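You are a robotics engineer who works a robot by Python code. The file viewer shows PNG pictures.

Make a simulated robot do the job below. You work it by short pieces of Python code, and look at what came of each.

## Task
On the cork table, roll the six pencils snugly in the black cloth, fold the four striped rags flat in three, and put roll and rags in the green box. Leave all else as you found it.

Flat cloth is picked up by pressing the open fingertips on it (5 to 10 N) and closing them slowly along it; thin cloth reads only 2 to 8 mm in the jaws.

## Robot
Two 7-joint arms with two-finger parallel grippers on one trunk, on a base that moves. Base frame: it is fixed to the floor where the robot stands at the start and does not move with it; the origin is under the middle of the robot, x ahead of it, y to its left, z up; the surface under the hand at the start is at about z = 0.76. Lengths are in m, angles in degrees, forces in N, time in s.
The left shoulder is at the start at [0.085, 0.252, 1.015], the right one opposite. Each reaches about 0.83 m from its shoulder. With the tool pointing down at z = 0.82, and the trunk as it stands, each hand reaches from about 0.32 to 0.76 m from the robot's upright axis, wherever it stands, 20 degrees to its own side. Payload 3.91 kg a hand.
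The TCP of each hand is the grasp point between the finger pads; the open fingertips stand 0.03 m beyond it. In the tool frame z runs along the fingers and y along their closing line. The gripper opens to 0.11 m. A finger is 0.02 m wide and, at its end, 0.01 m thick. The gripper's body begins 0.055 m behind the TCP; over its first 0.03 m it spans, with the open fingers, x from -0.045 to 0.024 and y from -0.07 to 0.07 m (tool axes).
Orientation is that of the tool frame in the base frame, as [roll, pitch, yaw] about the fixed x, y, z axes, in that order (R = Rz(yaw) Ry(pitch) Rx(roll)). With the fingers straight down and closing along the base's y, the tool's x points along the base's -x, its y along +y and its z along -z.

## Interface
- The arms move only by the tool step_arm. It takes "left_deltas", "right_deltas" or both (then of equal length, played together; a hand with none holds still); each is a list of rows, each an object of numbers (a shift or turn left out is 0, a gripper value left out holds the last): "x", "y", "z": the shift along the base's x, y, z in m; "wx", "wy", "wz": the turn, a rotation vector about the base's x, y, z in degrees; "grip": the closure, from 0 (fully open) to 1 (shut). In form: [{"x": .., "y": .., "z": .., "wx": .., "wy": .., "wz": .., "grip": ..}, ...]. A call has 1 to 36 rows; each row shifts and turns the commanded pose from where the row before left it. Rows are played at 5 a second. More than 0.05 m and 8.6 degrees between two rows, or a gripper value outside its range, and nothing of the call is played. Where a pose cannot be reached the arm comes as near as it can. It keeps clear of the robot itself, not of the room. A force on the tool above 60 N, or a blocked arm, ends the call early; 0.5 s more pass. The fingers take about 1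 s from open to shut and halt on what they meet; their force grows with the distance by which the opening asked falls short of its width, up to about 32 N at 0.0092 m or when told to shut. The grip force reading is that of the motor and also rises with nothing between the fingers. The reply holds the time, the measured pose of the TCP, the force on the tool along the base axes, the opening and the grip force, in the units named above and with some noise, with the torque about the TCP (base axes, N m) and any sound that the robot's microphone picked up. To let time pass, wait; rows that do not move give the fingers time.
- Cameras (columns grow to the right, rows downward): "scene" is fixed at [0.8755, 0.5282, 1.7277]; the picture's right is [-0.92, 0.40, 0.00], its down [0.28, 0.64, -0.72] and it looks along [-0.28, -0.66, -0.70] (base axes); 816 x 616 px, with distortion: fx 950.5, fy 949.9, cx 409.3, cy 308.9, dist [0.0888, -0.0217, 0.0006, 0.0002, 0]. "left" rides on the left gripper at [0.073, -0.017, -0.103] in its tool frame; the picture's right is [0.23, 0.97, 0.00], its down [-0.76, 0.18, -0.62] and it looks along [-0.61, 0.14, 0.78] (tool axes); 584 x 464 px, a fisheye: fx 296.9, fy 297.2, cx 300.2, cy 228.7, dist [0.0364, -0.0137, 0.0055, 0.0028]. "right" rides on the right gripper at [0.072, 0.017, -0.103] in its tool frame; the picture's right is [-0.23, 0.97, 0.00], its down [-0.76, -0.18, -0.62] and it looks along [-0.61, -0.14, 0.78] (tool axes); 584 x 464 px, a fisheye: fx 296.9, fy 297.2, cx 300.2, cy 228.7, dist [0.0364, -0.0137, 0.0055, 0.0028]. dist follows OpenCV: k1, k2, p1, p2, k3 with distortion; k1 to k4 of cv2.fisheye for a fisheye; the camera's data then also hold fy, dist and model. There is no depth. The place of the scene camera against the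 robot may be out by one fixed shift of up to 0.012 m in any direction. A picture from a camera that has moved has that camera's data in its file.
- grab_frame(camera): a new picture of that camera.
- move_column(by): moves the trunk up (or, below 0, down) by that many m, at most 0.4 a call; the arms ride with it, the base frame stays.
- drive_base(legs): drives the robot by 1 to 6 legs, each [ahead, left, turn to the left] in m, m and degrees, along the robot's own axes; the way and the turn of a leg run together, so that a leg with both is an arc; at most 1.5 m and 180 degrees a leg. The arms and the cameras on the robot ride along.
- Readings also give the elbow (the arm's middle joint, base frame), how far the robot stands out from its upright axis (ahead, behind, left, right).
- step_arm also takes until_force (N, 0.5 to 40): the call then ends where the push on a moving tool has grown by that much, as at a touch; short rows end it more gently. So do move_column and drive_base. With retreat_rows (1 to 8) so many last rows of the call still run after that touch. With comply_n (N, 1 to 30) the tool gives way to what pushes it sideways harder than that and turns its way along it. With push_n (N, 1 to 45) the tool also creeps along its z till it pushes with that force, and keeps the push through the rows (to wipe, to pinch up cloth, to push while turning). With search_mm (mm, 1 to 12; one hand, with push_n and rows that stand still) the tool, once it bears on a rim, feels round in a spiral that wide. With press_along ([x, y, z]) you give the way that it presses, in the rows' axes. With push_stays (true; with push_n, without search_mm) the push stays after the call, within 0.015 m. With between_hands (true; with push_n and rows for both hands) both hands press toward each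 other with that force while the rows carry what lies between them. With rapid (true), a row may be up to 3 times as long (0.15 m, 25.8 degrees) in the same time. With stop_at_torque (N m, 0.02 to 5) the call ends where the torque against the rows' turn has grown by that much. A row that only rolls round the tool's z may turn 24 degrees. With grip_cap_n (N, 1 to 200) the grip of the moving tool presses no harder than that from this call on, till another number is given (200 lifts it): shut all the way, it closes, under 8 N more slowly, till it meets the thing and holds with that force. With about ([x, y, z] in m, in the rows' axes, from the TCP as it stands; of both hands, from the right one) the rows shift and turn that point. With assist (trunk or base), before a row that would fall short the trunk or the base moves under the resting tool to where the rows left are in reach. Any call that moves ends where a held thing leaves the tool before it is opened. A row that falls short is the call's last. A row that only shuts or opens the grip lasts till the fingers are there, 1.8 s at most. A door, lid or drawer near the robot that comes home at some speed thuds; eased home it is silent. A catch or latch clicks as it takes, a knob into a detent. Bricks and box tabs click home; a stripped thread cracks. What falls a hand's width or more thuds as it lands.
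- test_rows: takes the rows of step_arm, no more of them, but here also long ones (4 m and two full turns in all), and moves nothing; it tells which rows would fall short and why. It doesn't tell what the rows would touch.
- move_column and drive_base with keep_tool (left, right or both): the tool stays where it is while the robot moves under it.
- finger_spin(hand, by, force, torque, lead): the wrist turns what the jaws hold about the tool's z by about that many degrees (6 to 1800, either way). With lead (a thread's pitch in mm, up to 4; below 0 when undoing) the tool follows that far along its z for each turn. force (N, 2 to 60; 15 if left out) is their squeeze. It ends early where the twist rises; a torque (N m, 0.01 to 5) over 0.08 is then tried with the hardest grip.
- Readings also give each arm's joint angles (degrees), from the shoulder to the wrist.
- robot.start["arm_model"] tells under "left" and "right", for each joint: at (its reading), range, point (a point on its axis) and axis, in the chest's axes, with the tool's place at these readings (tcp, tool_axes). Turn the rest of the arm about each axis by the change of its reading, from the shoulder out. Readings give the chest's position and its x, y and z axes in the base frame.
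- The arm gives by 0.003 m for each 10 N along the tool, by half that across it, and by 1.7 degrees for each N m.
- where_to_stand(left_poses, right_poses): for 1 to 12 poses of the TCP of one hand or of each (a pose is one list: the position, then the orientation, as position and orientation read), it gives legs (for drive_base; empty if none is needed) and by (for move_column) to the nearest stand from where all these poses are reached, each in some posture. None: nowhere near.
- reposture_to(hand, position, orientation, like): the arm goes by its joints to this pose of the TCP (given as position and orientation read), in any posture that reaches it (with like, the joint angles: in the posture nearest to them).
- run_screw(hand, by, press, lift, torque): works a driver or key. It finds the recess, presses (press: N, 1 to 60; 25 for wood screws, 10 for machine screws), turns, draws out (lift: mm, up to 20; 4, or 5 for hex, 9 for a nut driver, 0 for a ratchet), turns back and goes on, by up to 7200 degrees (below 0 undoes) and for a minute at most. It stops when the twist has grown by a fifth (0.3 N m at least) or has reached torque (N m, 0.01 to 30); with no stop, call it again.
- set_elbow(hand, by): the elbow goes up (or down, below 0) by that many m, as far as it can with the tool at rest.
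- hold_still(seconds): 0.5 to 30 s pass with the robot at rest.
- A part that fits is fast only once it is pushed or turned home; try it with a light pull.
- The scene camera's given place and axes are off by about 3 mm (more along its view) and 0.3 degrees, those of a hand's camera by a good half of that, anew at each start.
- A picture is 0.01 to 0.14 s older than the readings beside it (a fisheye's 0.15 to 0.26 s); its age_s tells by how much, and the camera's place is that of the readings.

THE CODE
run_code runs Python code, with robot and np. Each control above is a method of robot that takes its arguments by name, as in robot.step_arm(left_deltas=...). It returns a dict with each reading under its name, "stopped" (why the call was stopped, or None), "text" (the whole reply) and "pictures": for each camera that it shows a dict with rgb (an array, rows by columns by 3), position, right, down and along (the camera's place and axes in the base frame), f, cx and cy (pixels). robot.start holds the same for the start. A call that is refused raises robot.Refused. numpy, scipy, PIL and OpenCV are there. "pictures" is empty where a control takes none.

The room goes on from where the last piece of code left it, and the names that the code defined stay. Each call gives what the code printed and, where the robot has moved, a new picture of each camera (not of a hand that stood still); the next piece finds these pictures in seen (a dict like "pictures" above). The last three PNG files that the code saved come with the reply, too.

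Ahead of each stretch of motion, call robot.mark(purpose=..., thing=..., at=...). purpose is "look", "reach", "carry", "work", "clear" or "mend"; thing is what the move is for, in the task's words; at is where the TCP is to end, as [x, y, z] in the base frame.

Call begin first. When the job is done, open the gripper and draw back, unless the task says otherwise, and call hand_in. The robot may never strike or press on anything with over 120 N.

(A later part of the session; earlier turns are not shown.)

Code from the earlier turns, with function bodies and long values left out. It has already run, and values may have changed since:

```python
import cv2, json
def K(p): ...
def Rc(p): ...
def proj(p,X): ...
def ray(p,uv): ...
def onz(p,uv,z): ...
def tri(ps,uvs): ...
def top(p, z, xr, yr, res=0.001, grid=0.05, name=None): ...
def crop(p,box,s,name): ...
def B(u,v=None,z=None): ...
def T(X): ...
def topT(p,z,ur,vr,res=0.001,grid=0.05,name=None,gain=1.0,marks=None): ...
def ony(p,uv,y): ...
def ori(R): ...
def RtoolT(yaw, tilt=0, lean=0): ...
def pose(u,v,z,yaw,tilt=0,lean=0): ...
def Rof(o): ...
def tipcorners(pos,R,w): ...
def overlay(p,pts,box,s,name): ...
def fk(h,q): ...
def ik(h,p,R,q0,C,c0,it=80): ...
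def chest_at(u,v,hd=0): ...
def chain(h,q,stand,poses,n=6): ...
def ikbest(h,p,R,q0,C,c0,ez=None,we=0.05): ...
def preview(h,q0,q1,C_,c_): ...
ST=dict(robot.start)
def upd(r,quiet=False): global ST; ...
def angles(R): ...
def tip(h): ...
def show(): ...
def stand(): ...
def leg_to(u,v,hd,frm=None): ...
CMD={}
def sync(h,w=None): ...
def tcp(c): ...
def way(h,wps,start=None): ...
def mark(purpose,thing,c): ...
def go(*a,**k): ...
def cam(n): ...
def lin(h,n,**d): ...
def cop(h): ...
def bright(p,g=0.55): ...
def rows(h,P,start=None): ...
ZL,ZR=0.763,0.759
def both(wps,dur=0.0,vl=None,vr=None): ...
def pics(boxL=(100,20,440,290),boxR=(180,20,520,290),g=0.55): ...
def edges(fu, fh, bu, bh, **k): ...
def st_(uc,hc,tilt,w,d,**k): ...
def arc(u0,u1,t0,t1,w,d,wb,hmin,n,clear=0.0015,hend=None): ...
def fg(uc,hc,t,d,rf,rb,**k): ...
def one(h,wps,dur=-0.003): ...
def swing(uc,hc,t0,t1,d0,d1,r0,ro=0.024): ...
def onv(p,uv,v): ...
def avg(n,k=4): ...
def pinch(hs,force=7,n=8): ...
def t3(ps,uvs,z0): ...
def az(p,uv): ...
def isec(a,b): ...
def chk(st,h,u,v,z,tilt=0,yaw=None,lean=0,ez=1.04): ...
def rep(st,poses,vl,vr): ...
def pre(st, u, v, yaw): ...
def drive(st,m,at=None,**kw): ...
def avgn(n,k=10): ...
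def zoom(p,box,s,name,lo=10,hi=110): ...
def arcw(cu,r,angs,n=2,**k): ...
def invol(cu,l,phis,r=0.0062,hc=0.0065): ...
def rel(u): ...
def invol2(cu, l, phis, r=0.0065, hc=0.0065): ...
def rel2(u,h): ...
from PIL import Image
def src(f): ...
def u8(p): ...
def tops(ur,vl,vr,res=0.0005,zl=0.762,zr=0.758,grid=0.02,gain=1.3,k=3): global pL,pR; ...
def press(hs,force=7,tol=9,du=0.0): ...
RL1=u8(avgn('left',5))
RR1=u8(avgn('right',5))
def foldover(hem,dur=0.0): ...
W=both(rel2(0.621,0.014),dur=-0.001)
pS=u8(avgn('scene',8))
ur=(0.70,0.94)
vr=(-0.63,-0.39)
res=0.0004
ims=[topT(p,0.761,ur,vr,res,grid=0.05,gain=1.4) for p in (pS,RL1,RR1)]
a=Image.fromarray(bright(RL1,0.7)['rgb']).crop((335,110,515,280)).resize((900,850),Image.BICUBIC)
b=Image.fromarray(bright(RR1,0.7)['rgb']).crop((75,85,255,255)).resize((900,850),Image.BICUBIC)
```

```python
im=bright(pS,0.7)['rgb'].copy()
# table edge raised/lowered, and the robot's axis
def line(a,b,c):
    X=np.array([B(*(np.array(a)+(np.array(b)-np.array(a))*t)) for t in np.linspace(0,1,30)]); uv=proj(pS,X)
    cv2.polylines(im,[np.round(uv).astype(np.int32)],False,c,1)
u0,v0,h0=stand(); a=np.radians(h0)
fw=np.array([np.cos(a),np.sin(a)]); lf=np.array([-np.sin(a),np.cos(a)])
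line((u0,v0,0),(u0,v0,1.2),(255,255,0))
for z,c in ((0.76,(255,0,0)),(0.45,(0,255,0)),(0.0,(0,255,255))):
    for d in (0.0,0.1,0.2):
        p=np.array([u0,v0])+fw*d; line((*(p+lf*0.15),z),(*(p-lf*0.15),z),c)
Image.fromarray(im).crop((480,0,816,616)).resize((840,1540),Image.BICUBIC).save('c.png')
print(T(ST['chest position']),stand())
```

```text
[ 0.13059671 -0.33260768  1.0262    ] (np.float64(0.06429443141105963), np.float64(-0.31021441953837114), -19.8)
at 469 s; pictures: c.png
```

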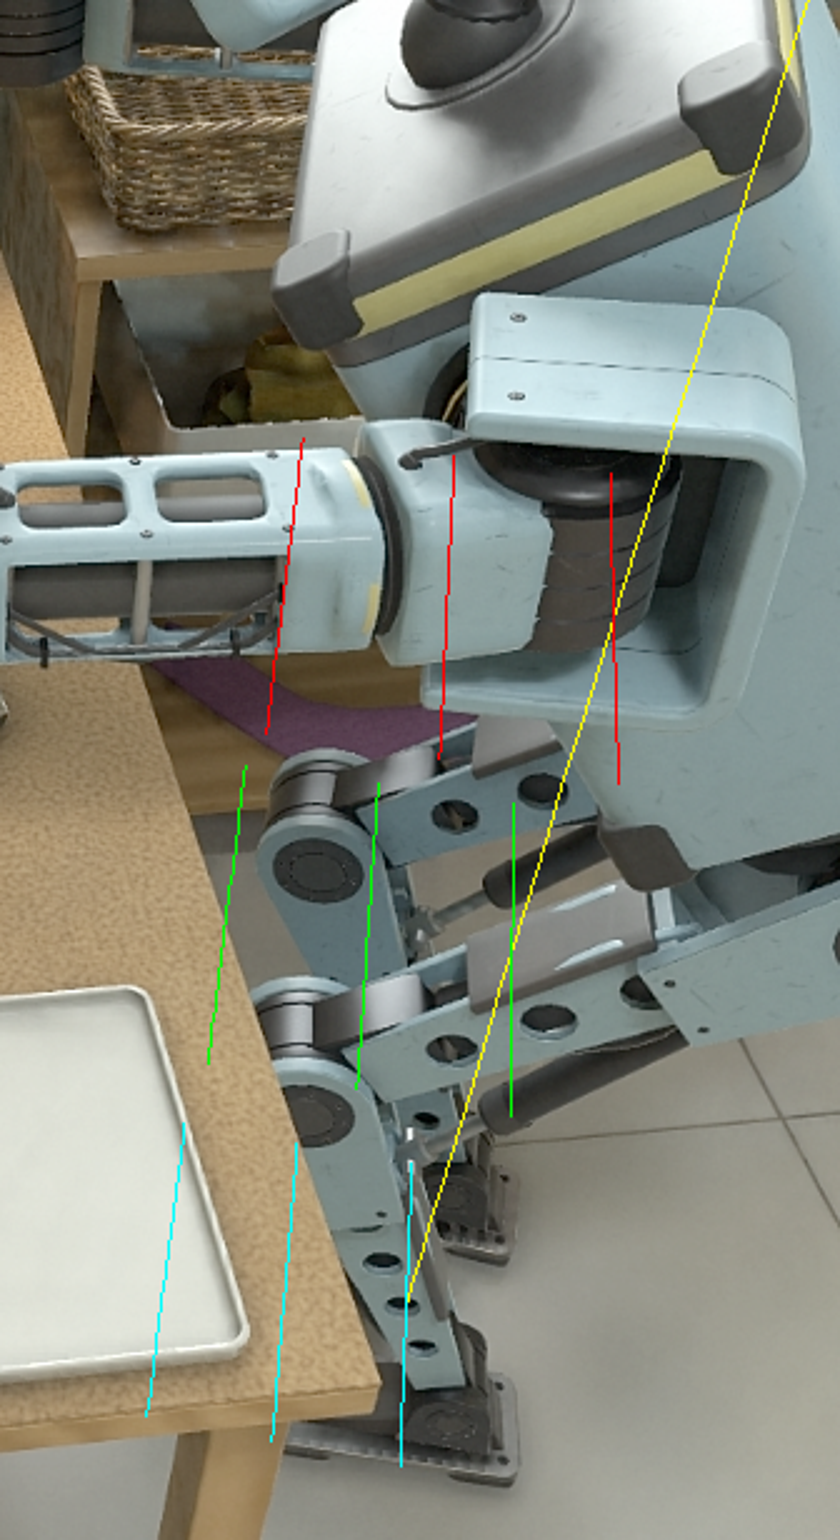

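```python
def one_(st,h,u,v,z=0.763,tilt=0,yaw=None):
    q,e,el,m=chk(st,h,u,v,z,tilt,yaw); return (round(float(m),0) if e<0.001 else -round(e*1000),int(q[3]),round(float(el[0]),2),round(float(el[1]),2))
def f4(x): return tuple(float(a) for a in x)
pinchF=[(0.754,0.763,0),(0.76,0.915,0)]
layF=[(0.685,0.83,0),(0.751,0.777,19),(0.77,0.79,5)]
for st in [(0.22,-0.34,-15),(0.22,-0.37,-10),(0.22,-0.40,-5),(0.22,-0.36,-20),(0.22,-0.42,0)]:
    print(st)
    print('  spread L',one_(st,'left',0.897,-0.395),one_(st,'left',0.88,-0.44),'R',one_(st,'right',0.897,-0.598),one_(st,'right',0.695,-0.598))
    print('  red pinch',f4(rep(st,pinchF,-0.43,-0.56)),'lay',f4(rep(st,layF,-0.265,-0.395)))
    print('  gray slide',one_(st,'right',0.81,-0.675),'pinch',f4(rep(st,pinchF,-0.515,-0.645)),'lay',f4(rep(st,layF,-0.515,-0.645)))
```

```text
(0.22, -0.34, -15)
  spread L (33.0, 53, 0.7, -0.16) (29.0, 49, 0.69, -0.2) R (-15, 10, 0.57, -0.6) (35.0, 99, 0.49, -0.82)
  red pinch (21.5, 77.0, 0.53, -0.77) lay (6.5, 39.0, 0.56, -0.68)
  gray slide (34.0, 62, 0.52, -0.78) pinch (20.9, 65.0, 0.5, -0.81) lay (20.6, 50.0, 0.46, -0.85)
(0.22, -0.37, -10)
  spread L (31.0, 48, 0.68, -0.18) (25.0, 45, 0.67, -0.21) R (21.0, 23, 0.59, -0.65) (35.0, 104, 0.52, -0.85)
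  red pinch (21.4, 83.0, 0.55, -0.79) lay (11.7, 47.0, 0.59, -0.69)
  gray slide (34.0, 72, 0.54, -0.82) pinch (20.6, 65.0, 0.52, -0.84) lay (17.2, 48.0, 0.48, -0.88)
(0.22, -0.4, -5)
  spread L (25.0, 41, 0.66, -0.2) (20.0, 39, 0.65, -0.23) R (32.0, 42, 0.61, -0.71) (34.0, 109, 0.55, -0.86)
  red pinch (21.2, 81.0, 0.58, -0.81) lay (16.1, 52.0, 0.61, -0.69)
  gray slide (34.0, 80, 0.56, -0.85) pinch (19.7, 64.0, 0.54, -0.87) lay (13.6, 46.0, 0.51, -0.9)
(0.22, -0.36, -20)
  spread L (34.0, 67, 0.72, -0.15) (34.0, 64, 0.72, -0.18) R (-35, 10, 0.55, -0.61) (35.0, 93, 0.49, -0.82)
  red pinch (21.1, 68.0, 0.52, -0.76) lay (-21.4, 36.0, 0.54, -0.67)
  gray slide (33.0, 53, 0.52, -0.77) pinch (21.4, 70.0, 0.49, -0.81) lay (19.1, 47.0, 0.46, -0.85)
(0.22, -0.42, 0)
  spread L (16.0, 28, 0.63, -0.24) (10.0, 26, 0.62, -0.27) R (33.0, 54, 0.63, -0.75) (30.0, 114, 0.57, -0.88)
  red pinch (20.9, 77.0, 0.6, -0.82) lay (22.0, 58.0, 0.63, -0.7)
  gray slide (34.0, 86, 0.57, -0.87) pinch (15.2, 60.0, 0.56, -0.88) lay (7.3, 39.0, 0.53, -0.91)
at 469 s; pictures: none, as the robot has not moved
```

```python
stC=(0.22,-0.375,-9)
a=pre(stC,0.745,-0.425,90); b=pre(stC,0.80,-0.565,-90); print(a,b)
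L=[dict(dz=0.03,n=2),dict(**a,z=ZL+0.09,tilt=-0.1,lean=0,w=0.0,n=6)]
R=[dict(dz=0.03,n=2),dict(**b,z=ZR+0.09,tilt=0.4,lean=0,w=0.0,n=6)]
go(L=L,R=R,test=True); print(leg_to(*stC))
```

```text
{'u': np.float64(0.570626172314335), 'v': np.float64(-0.457703972232311), 'yaw': 79.2} {'u': np.float64(0.5984185870624115), 'v': np.float64(-0.6055301596365423), 'yaw': -100.8}
every row is in reach
[0.16717268987678177, -0.024063430698350107, 10.8]
at 469 s; pictures: scene
```

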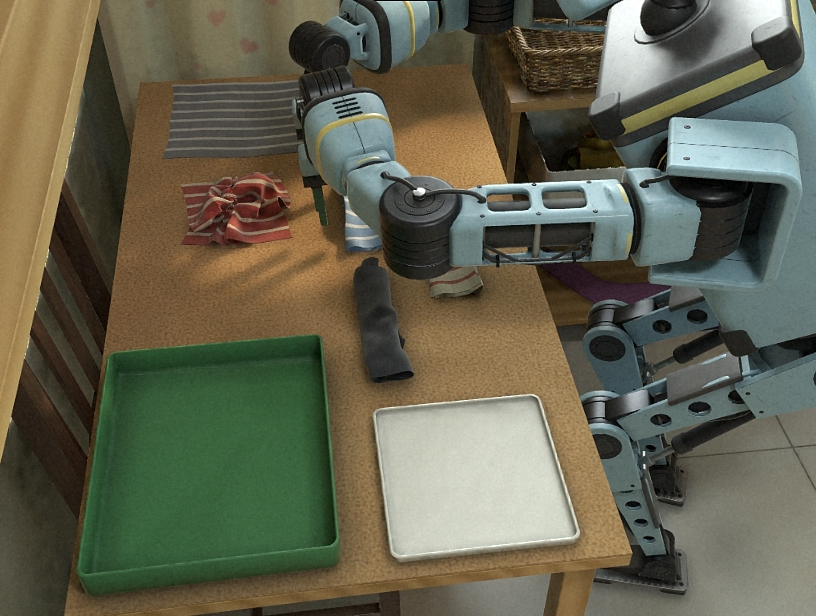

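```python
L=[dict(dz=0.03,n=2),dict(**a,z=ZL+0.09,tilt=-0.1,lean=0,w=0.006,n=6)]
R=[dict(dz=0.03,n=2),dict(**b,z=ZR+0.09,tilt=0.4,lean=0,w=0.006,n=6)]
r=go(L=L,R=R,m=('clear','blue striped rag'))
r=drive(stC,('reach','red striped rag'),at=(0.745,-0.425,0.883))
print([l for l in r['text'].split('\n') if not l.startswith(('left_','right_'))])
show()
tops((0.66,0.95),(-0.62,-0.36),(-0.66,-0.40),res=0.0004)
```

```text
t=470.7 left tip [ 0.5709 -0.4578  0.8533] err [ 0.3 -0.1  0.3] ang [79.2 -0.3  0. ] w 0.0060 gf 0.1 F [-0.1 -0.5 -0.5] q [128  16 -84  90  93 -97  -7]
 t=470.7 right tip [ 0.5987 -0.6049  0.8493] err [0.3 0.6 0.3] ang [-100.7    0.6    0.1] w 0.0062 gf 0.1 F [ 0.3 -0.2 -0.4] q [129  19 -87  75  93 -96 -43]
stopped None stand [ 0.224 -0.374 -8.9  ]
['t: 472.6', 'trunk travel left (down, up): [-0.274, 0.241]', 'robot x, y, heading: [0.1139, -0.4207, -24.7]', 'stands out: [0.66, 0.32, 0.38, 0.4]', 'chest position: [0.1746, -0.4496, 1.0253]', 'chest axes: [[0.7432, -0.3453, -0.5731], [0.4214, 0.9069, 0.0], [0.5198, -0.2415, 0.8195]]']
 t=472.6 left tip [ 0.7457 -0.4267  0.8535] ang [89.9 -0.2  0.1] w 0.0060 gf 0.1 F [-0.2 -0.4 -0.2] q [128  16 -84  90  93 -97  -7] el [ 0.68 -0.13  1.04]
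 t=472.6 right tip [ 0.8007 -0.566   0.8495] ang [-90.    0.6  -0. ] w 0.0062 gf 0.0 F [ 0.2 -0.2 -0.1] q [129  19 -87  75  93 -96 -43] el [ 0.57 -0.77  1.04]
at 473 s; pictures: scene, right, left, top.png
```

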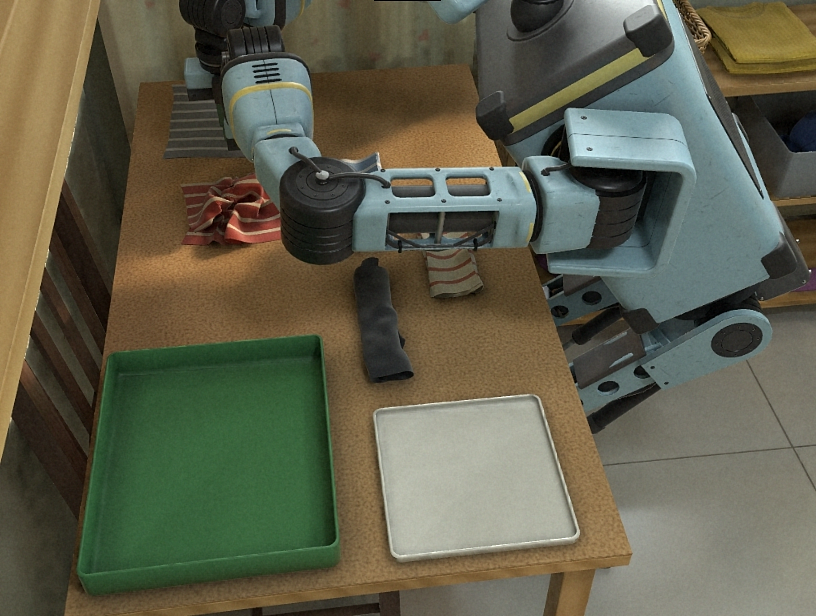

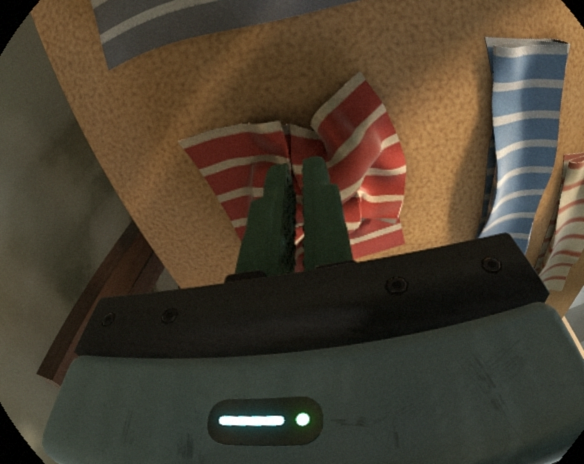

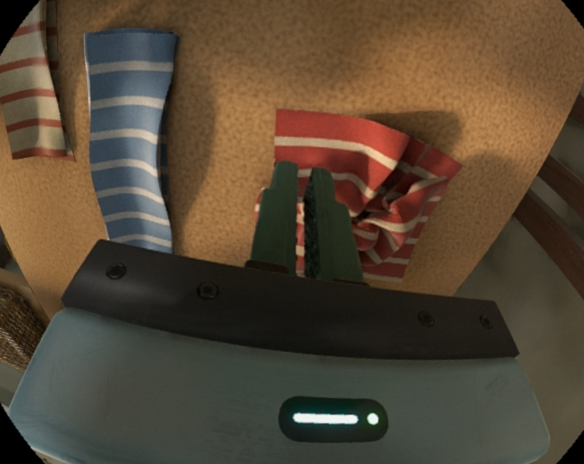

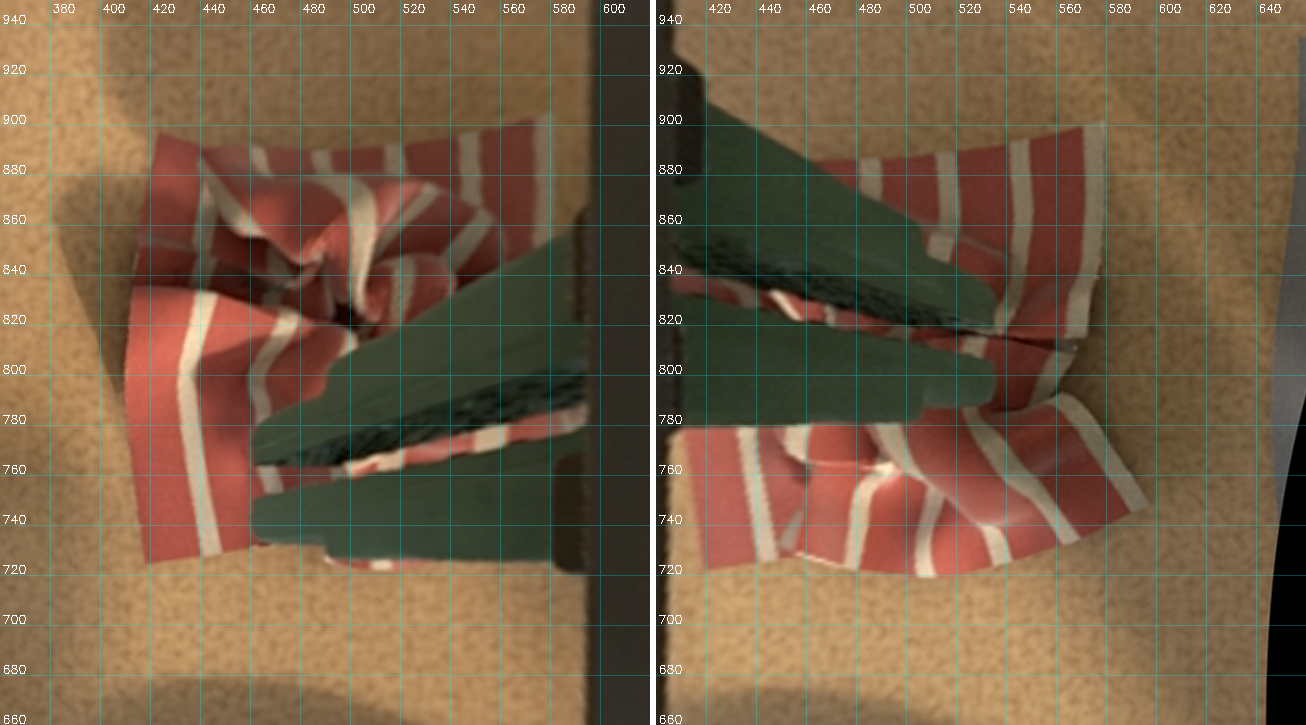

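```python
print(one_(stand(),'right',0.898,-0.598))
L=[dict(u=0.744,v=-0.432,z=ZL+0.045,n=4),dict(v=-0.433,z=ZL+0.004,n=5),dict(n=1)]
R=[dict(u=0.872,v=-0.563,z=ZR+0.062,n=4),dict(u=0.882,v=-0.562,z=ZR+0.004,n=5),dict(n=1)]
go(L=L+[dict(u=0.696,v=-0.389,n=8)],R=R+[dict(u=0.898,v=-0.598,n=8)],test=True)
r=go(L=L,R=R,m=('reach','red striped rag'))
tops((0.66,0.95),(-0.56,-0.36),(-0.66,-0.46),res=0.0004)
```

```text
(26.0, 32, 0.6, -0.68)
every row is in reach
 t=474.8 left tip [ 0.7446 -0.4332  0.7673] err [ 0.6 -0.2  0.3] ang [89.9 -0.2  0.2] w 0.0060 gf 0.1 F [-0.1 -0.4 -0.3] q [121  16 -89  90  86 -90  -6]
 t=474.8 right tip [ 0.8826 -0.5619  0.7629] err [ 0.6  0.1 -0.1] ang [-89.9   0.5  -0. ] w 0.0062 gf 0.1 F [ 0.2  0.3 -0.1] q [121   3 -88  40  86 -89 -63]
at 475 s; pictures: scene, right, left, top.png
```

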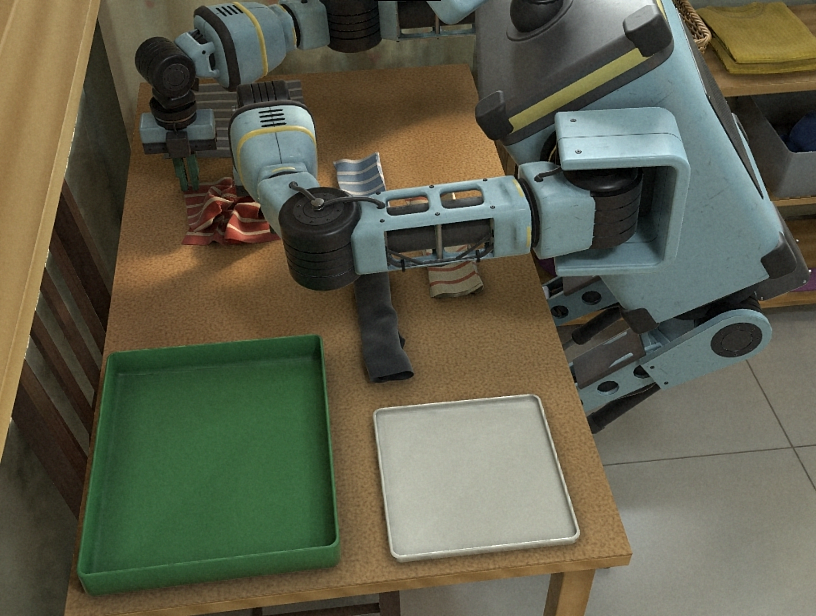

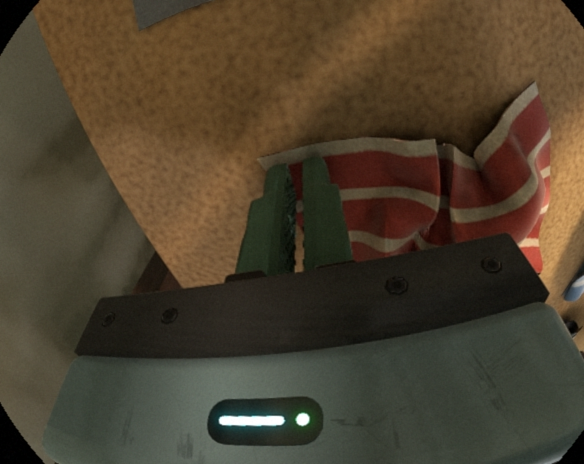

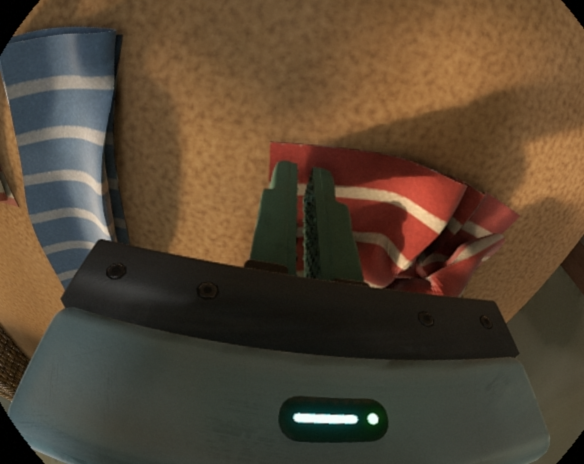

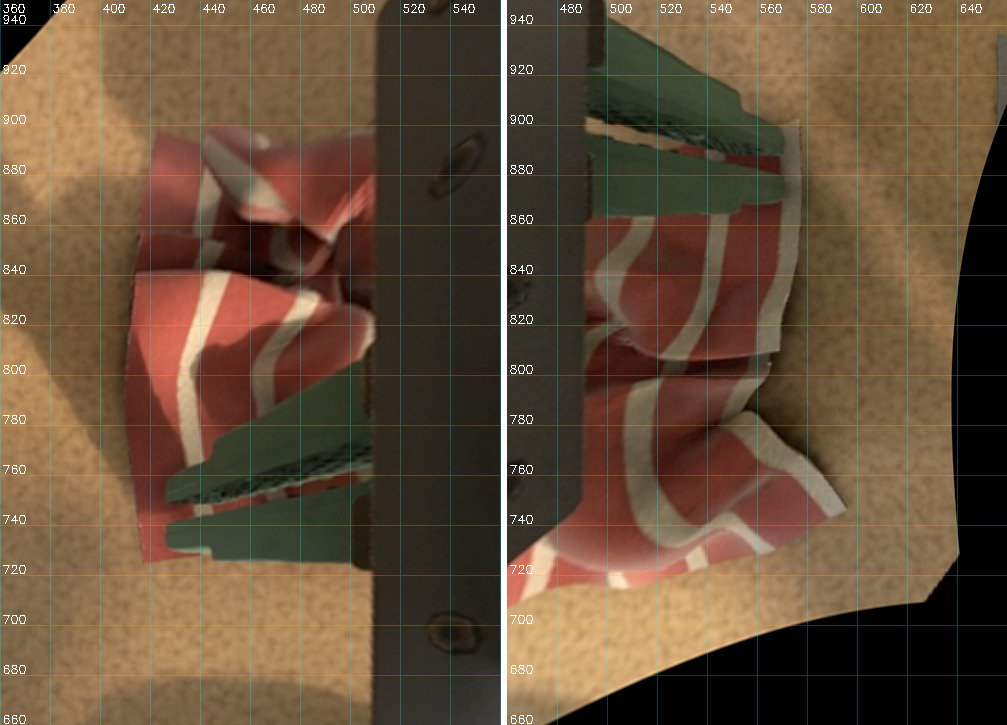

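```python
sync('left',0.006); sync('right',0.006)
L=[dict(dz=-0.003,n=1),dict(n=4),dict(u=0.697,v=-0.390,n=10),dict(n=1)]
R=[dict(dz=-0.003,n=1),dict(n=4),dict(u=0.896,v=-0.596,n=10),dict(n=1)]
r=go(L=L,R=R,m=('work','spread the red striped rag flat'),push_n=5)
tops((0.64,0.95),(-0.56,-0.34),(-0.66,-0.46),res=0.0004)
```

```text
t=478.2 left tip [ 0.6978 -0.3913  0.7629] err [0. 0. 0.] ang [89.9 -0.5 -0.2] w 0.0060 gf 0.1 F [ 1.6 -2.7  4.9] q [119  24 -89 106  84 -90   1]
 t=478.2 right tip [ 0.8959 -0.5946  0.7617] err [0. 0. 0.] ang [-89.8   0.4   0.2] w 0.0062 gf 0.1 F [-0.8  2.5  5. ] q [121   2 -87  31  86 -89 -71]
at 478 s; pictures: scene, right, left, top.png
```

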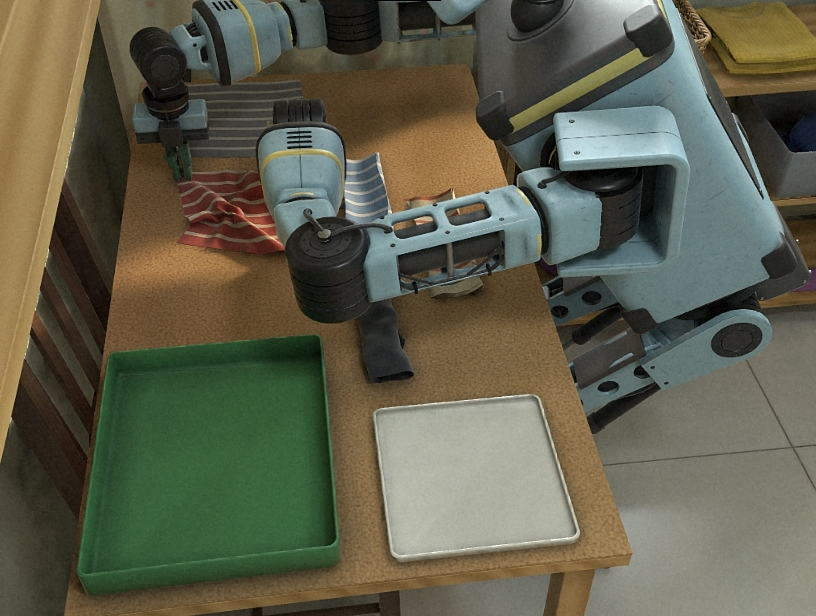

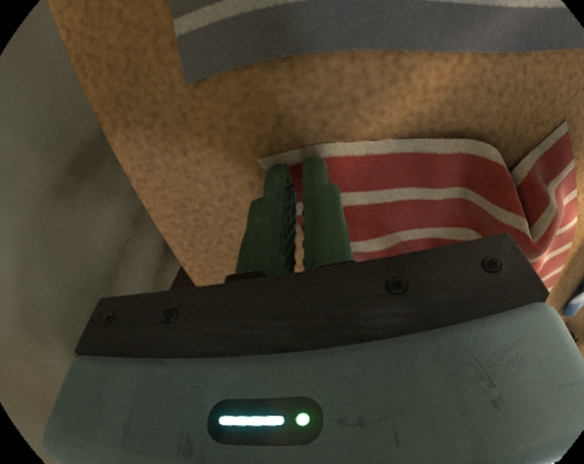

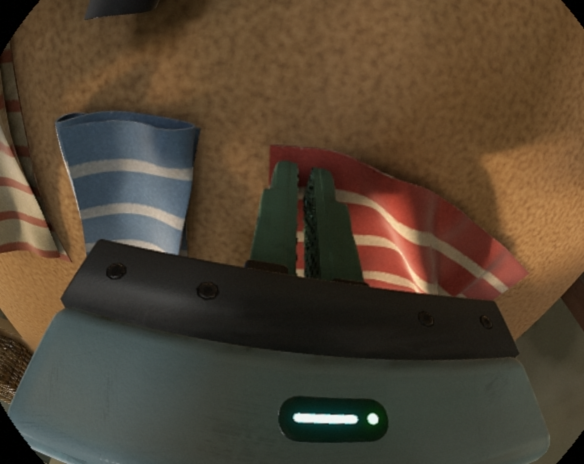

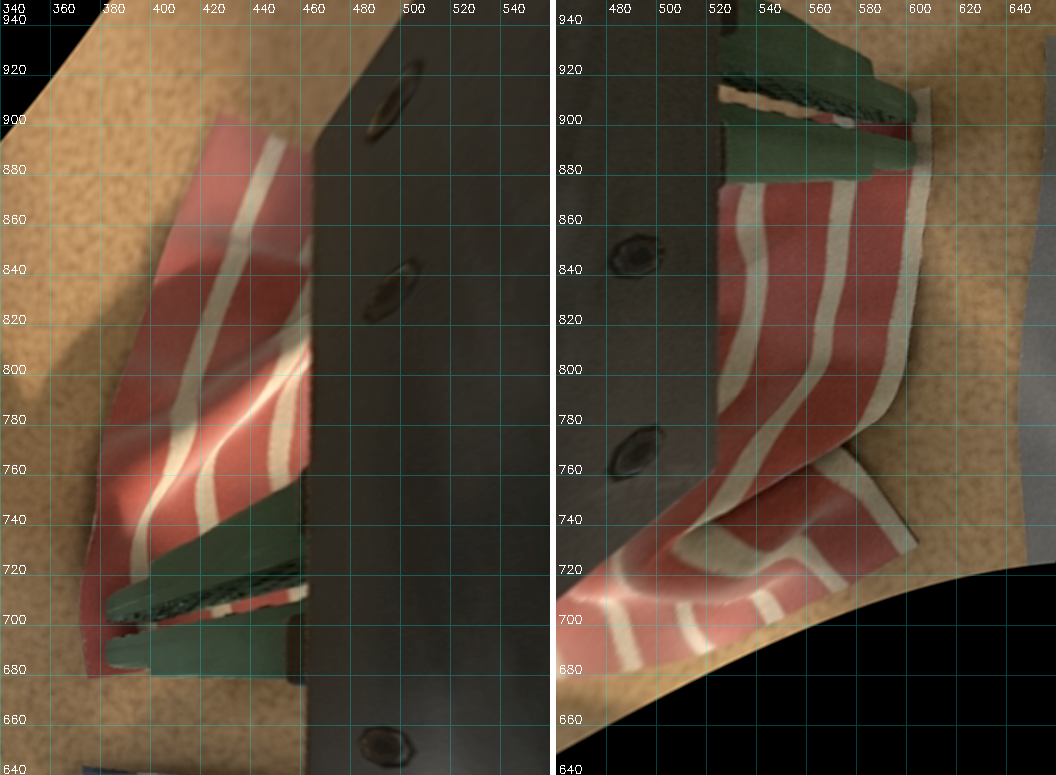

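```python
sync('left',0.006); sync('right',0.006)
L=[dict(dz=0.022,n=2),dict(u=0.76,v=-0.400,z=ZL+0.058,yaw=86,n=3),dict(u=0.876,v=-0.434,z=ZL+0.040,yaw=72,n=5),dict(u=0.883,v=-0.4375,z=ZL+0.007,yaw=70,tilt=-0.1,lean=0,n=4),dict(n=1)]
R=[dict(dz=0.022,n=2),dict(u=0.845,v=-0.595,z=ZR+0.060,yaw=-86,n=3),dict(u=0.742,v=-0.585,z=ZR+0.046,yaw=-63,n=5),dict(u=0.737,v=-0.582,z=ZR+0.008,yaw=-60,tilt=0.4,lean=0,n=4),dict(n=1)]
go(L=L+[dict(u=0.905,v=-0.399,yaw=90,n=8)],R=R+[dict(u=0.688,v=-0.592,yaw=-90,n=8)],test=True)
```

```text
every row is in reach
at 478 s; pictures: scene
```

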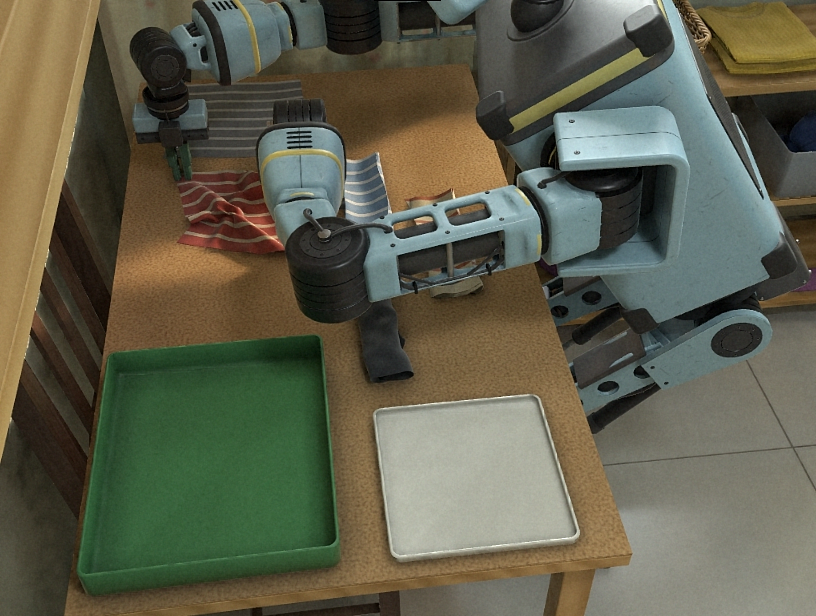

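```python
r=go(L=L,R=R,m=('reach','red striped rag'))
tops((0.64,0.95),(-0.56,-0.34),(-0.66,-0.46),res=0.0004)
```

```text
t=481.5 left tip [ 0.8818 -0.4359  0.7671] err [-1.2  1.6 -2.9] ang [69.9  0.   0.2] w 0.0060 gf 0.1 F [-0.  -0.6 -0.2] q [121   2 -86  46  84 -90 -57]
 t=481.5 right tip [ 0.7369 -0.5836  0.7634] err [-0.1 -1.6 -3.6] ang [-60.3   0.6  -0.2] w 0.0062 gf 0.1 F [ 0.  -0.1 -0.2] q [119  30 -87  95  85 -91 -63]
at 481 s; pictures: scene, right, left, top.png
```

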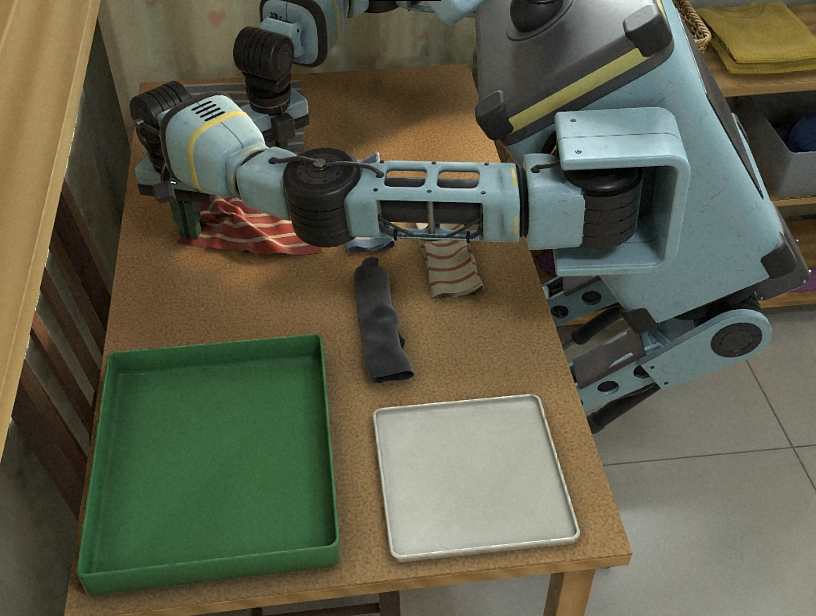

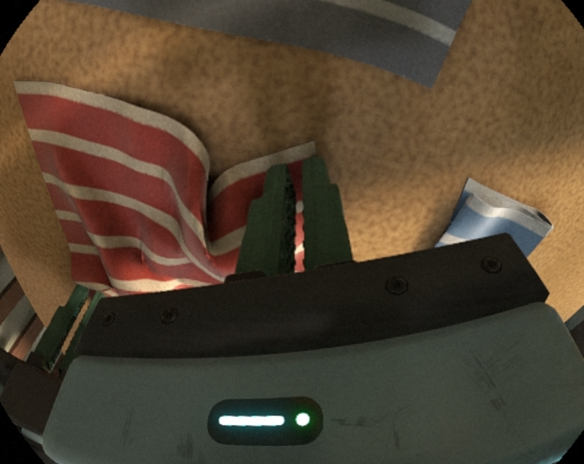

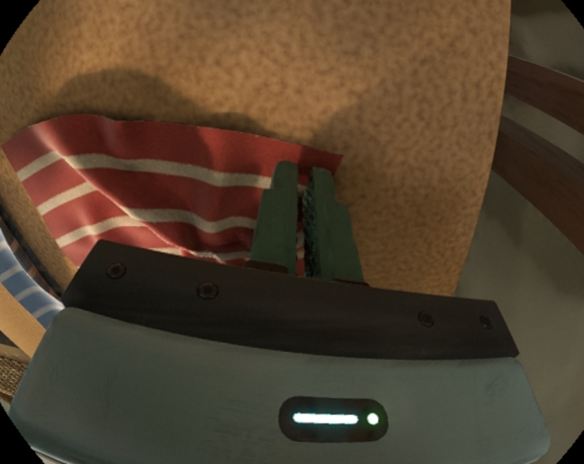

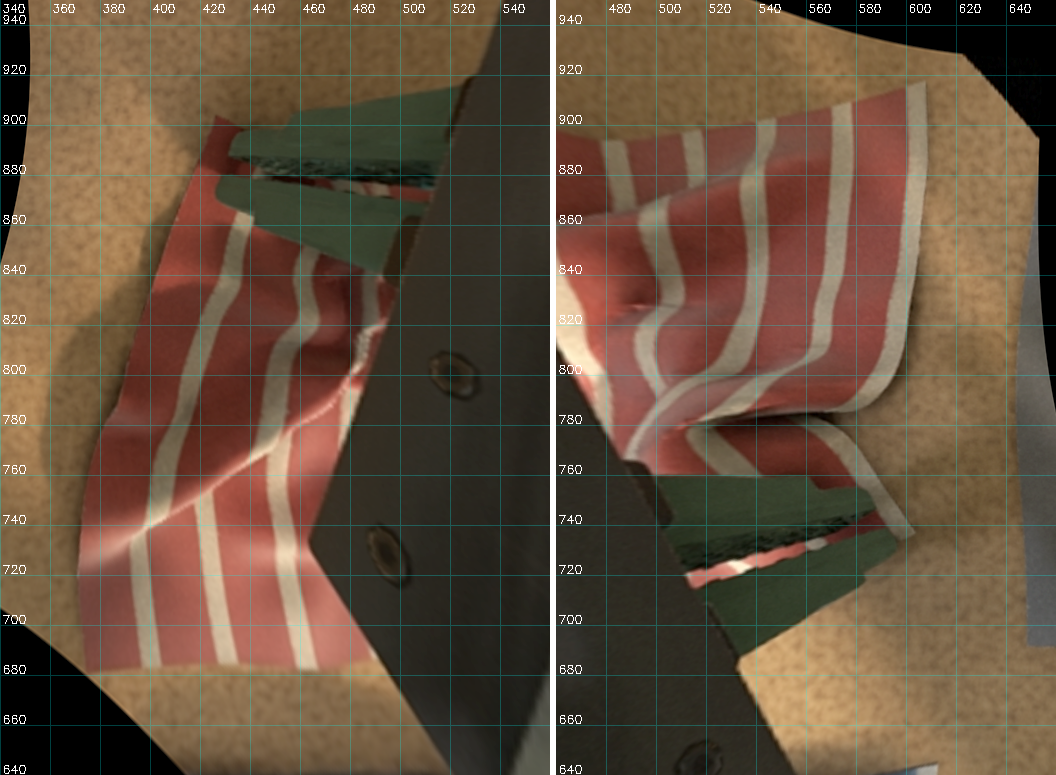

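```python
sync('left',0.006); sync('right',0.006)
L=[dict(dz=-0.002,n=1),dict(n=4),dict(u=0.902,v=-0.399,yaw=88,n=11),dict(n=1)]
R=[dict(dz=-0.002,du=0.004,dv=0.002,n=1),dict(n=4),dict(u=0.689,v=-0.593,yaw=-88,n=11),dict(n=1)]
r=go(L=L,R=R,m=('work','spread the red striped rag flat'),push_n=5)
tops((0.64,0.95),(-0.56,-0.34),(-0.66,-0.46),res=0.0004)
```

```text
t=485.0 left tip [ 0.902  -0.4005  0.7634] err [0. 0. 0.] ang [87.8  0.  -0.1] w 0.0060 gf 0.0 F [-1.8 -2.3  4.8] q [120   5 -85  45  83 -90 -44]
 t=485.0 right tip [ 0.6906 -0.593   0.7594] err [0. 0. 0.] ang [-87.7   0.3  -0.3] w 0.0062 gf 0.1 F [3.1 0.8 5.3] q [116  36 -85 107  83 -92 -30]
at 485 s; pictures: scene, right, left, top.png
```

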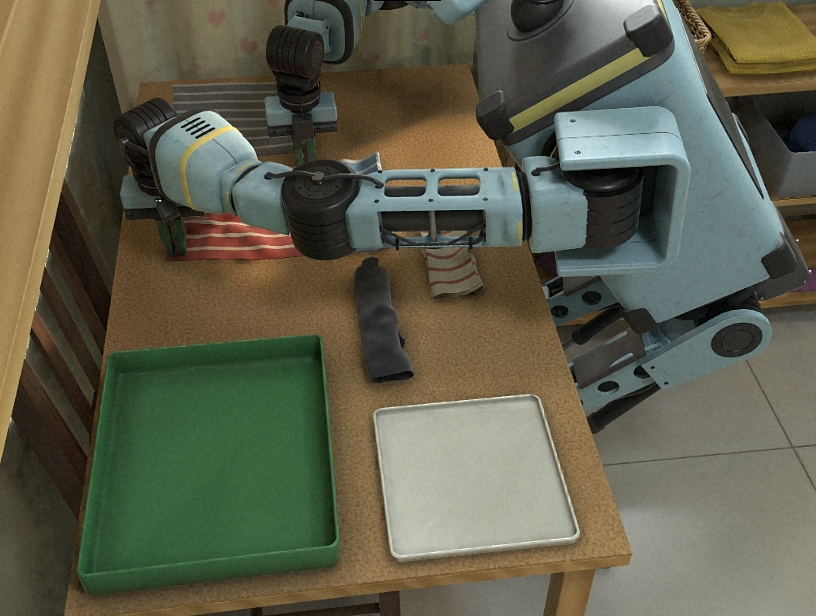

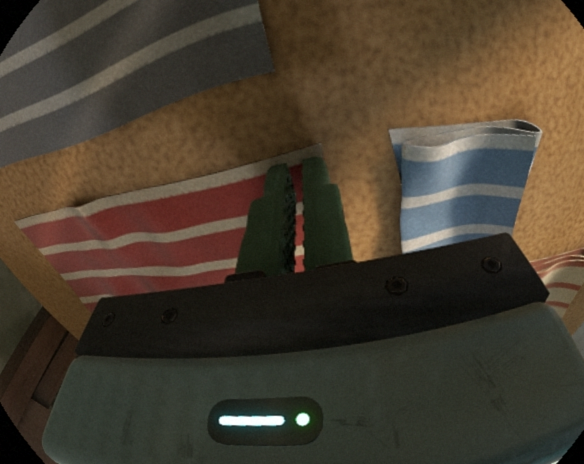

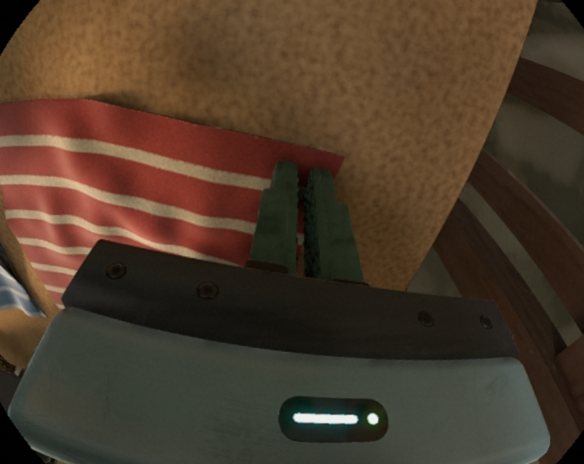

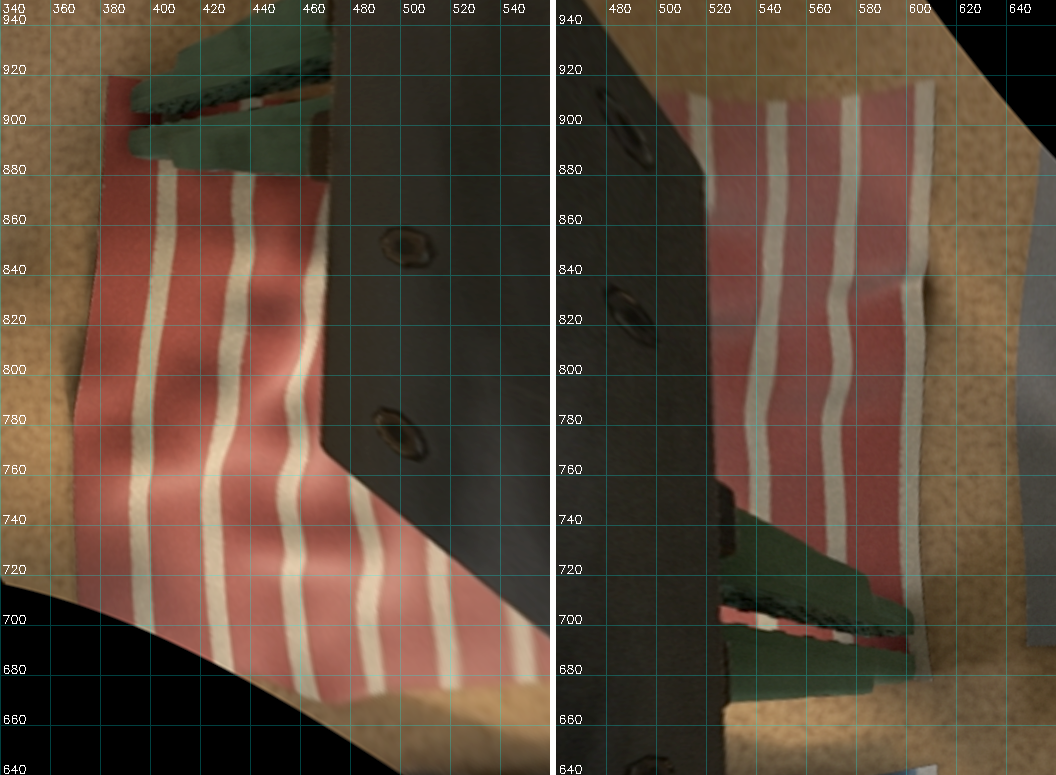

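```python
sync('left',0.006); sync('right',0.006)
L=[dict(dz=0.022,n=2),dict(u=0.84,v=-0.408,z=ZL+0.048,w=0.025,n=3),dict(u=0.755,v=-0.423,z=ZL+0.030,yaw=90,tilt=-0.1,lean=0,w=0.044,n=5),dict(n=1)]
R=[dict(dz=0.022,n=2),dict(u=0.71,v=-0.580,z=ZR+0.042,w=0.025,n=3),dict(u=0.753,v=-0.553,z=ZR+0.030,yaw=-90,tilt=0.3,lean=0,w=0.044,n=5),dict(n=1)]
r=go(L=L,R=R,m=('reach','red striped rag'))
tops((0.64,0.95),(-0.54,-0.34),(-0.64,-0.44),res=0.0004)
```

```text
t=487.5 left tip [ 0.7555 -0.4213  0.7897] err [ 0.5  1.7 -3.3] ang [90.  -0.   0.5] w 0.0424 gf 0.1 F [-0.  -0.7 -0.4] q [119  17 -83  89  84 -96  -9]
 t=487.5 right tip [ 0.7514 -0.5523  0.7867] err [-1.6  0.7 -2.3] ang [-90.3   0.4  -0.1] w 0.0424 gf 0.2 F [ 0.4 -0.4 -0.3] q [119  24 -83  91  85 -95 -33]
at 488 s; pictures: scene, right, left, top.png
```

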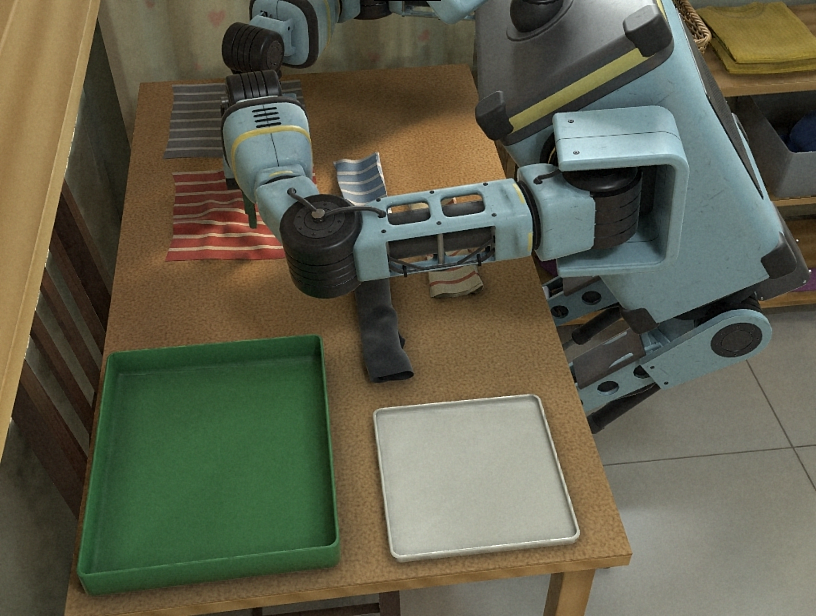

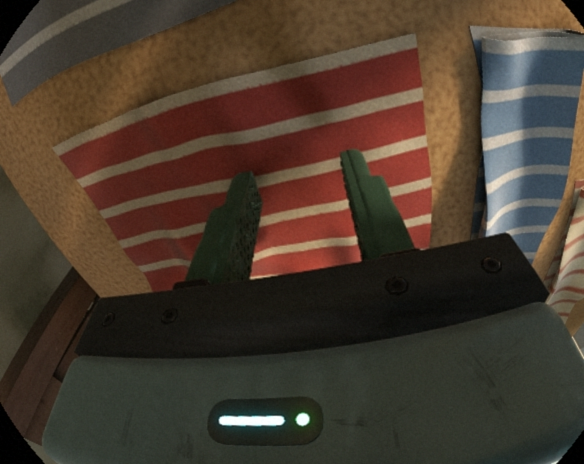

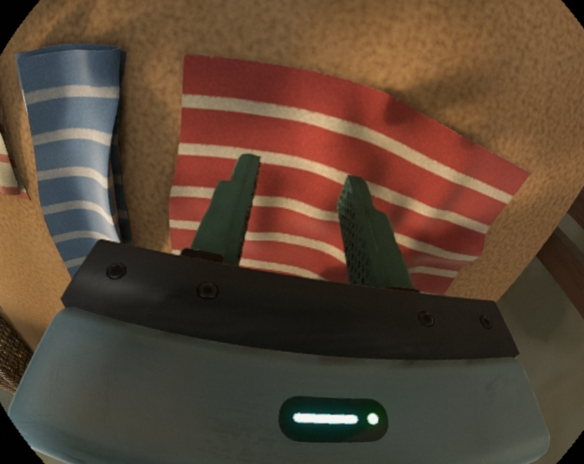

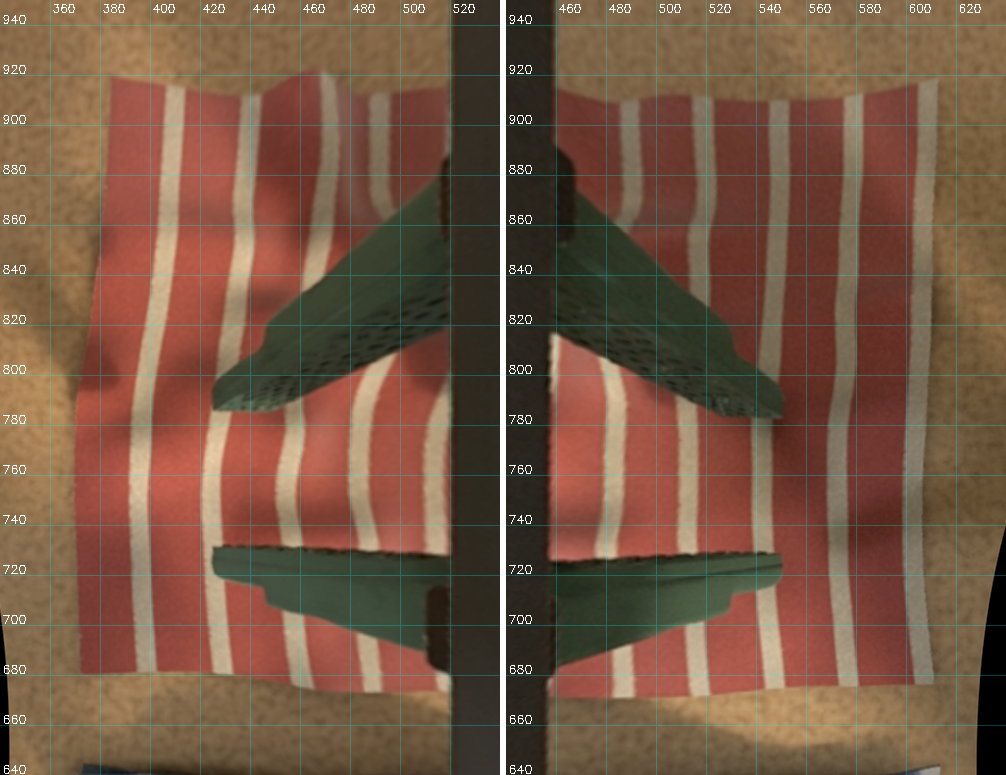

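```python
def pinch(hs,force=7,n=6):
    K_={'left':'L','right':'R'}; P={}
    for h in hs:
        c=CMD[h].copy(); ws=list(np.linspace(c[6],0.0135,n+1)[1:])+[0.0,0.0,0.0]
        P[K_[h]]=np.array([np.r_[c[:6],w] for w in ws])
    return go(**P,push_n=force)
sync('left',0.044); sync('right',0.044)
L=[dict(u=0.756,v=-0.4235,z=ZL+0.004,tilt=-0.1,lean=0,n=4),dict(n=1)]
R=[dict(u=0.754,v=-0.5535,z=ZR+0.004,tilt=0.3,lean=0,n=4),dict(n=1)]
r=go(L=L,R=R,m=('reach','red striped rag'))
sync('left',0.044); sync('right',0.044)
mark('work','pinch up the red striped rag',CMD['left'])
press(['left','right'])
pinch(['left','right'])
tops((0.64,0.95),(-0.54,-0.34),(-0.64,-0.44),res=0.0004)
```

```text
t=489.0 left tip [ 0.7558 -0.4237  0.7676] err [-0.2 -0.2  0.6] ang [90.5  0.1  0.1] w 0.0424 gf 0.1 F [-0.2 -0.6 -0.4] q [118  16 -85  89  83 -93  -9]
 t=489.0 right tip [ 0.7538 -0.5544  0.7625] err [-0.2 -0.9 -0.5] ang [-90.2   0.4  -0.1] w 0.0424 gf 0.0 F [ 0.4 -0.2 -0.3] q [118  24 -85  90  84 -92 -33]
cop {'left': array([ 7.8, -6.8]), 'right': array([ 1.3, -6.1])} [7.6, 7.1]
 t=498.3 left tip [ 0.7546 -0.4244  0.7628] err [0. 0. 0.] ang [89.9 -0.3 -0.2] w 0.0047 gf 3.5 F [-1.5 -1.2  7.3] q [117  17 -85  89  82 -92  -9]
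 t=498.3 right tip [ 0.7534 -0.5539  0.7593] err [0. 0. 0.] ang [-90.3   0.4   0. ] w 0.0044 gf 4.6 F [-1.9  0.9  6.8] q [117  24 -85  90  83 -92 -34]
at 498 s; pictures: scene, right, left, top.png
```

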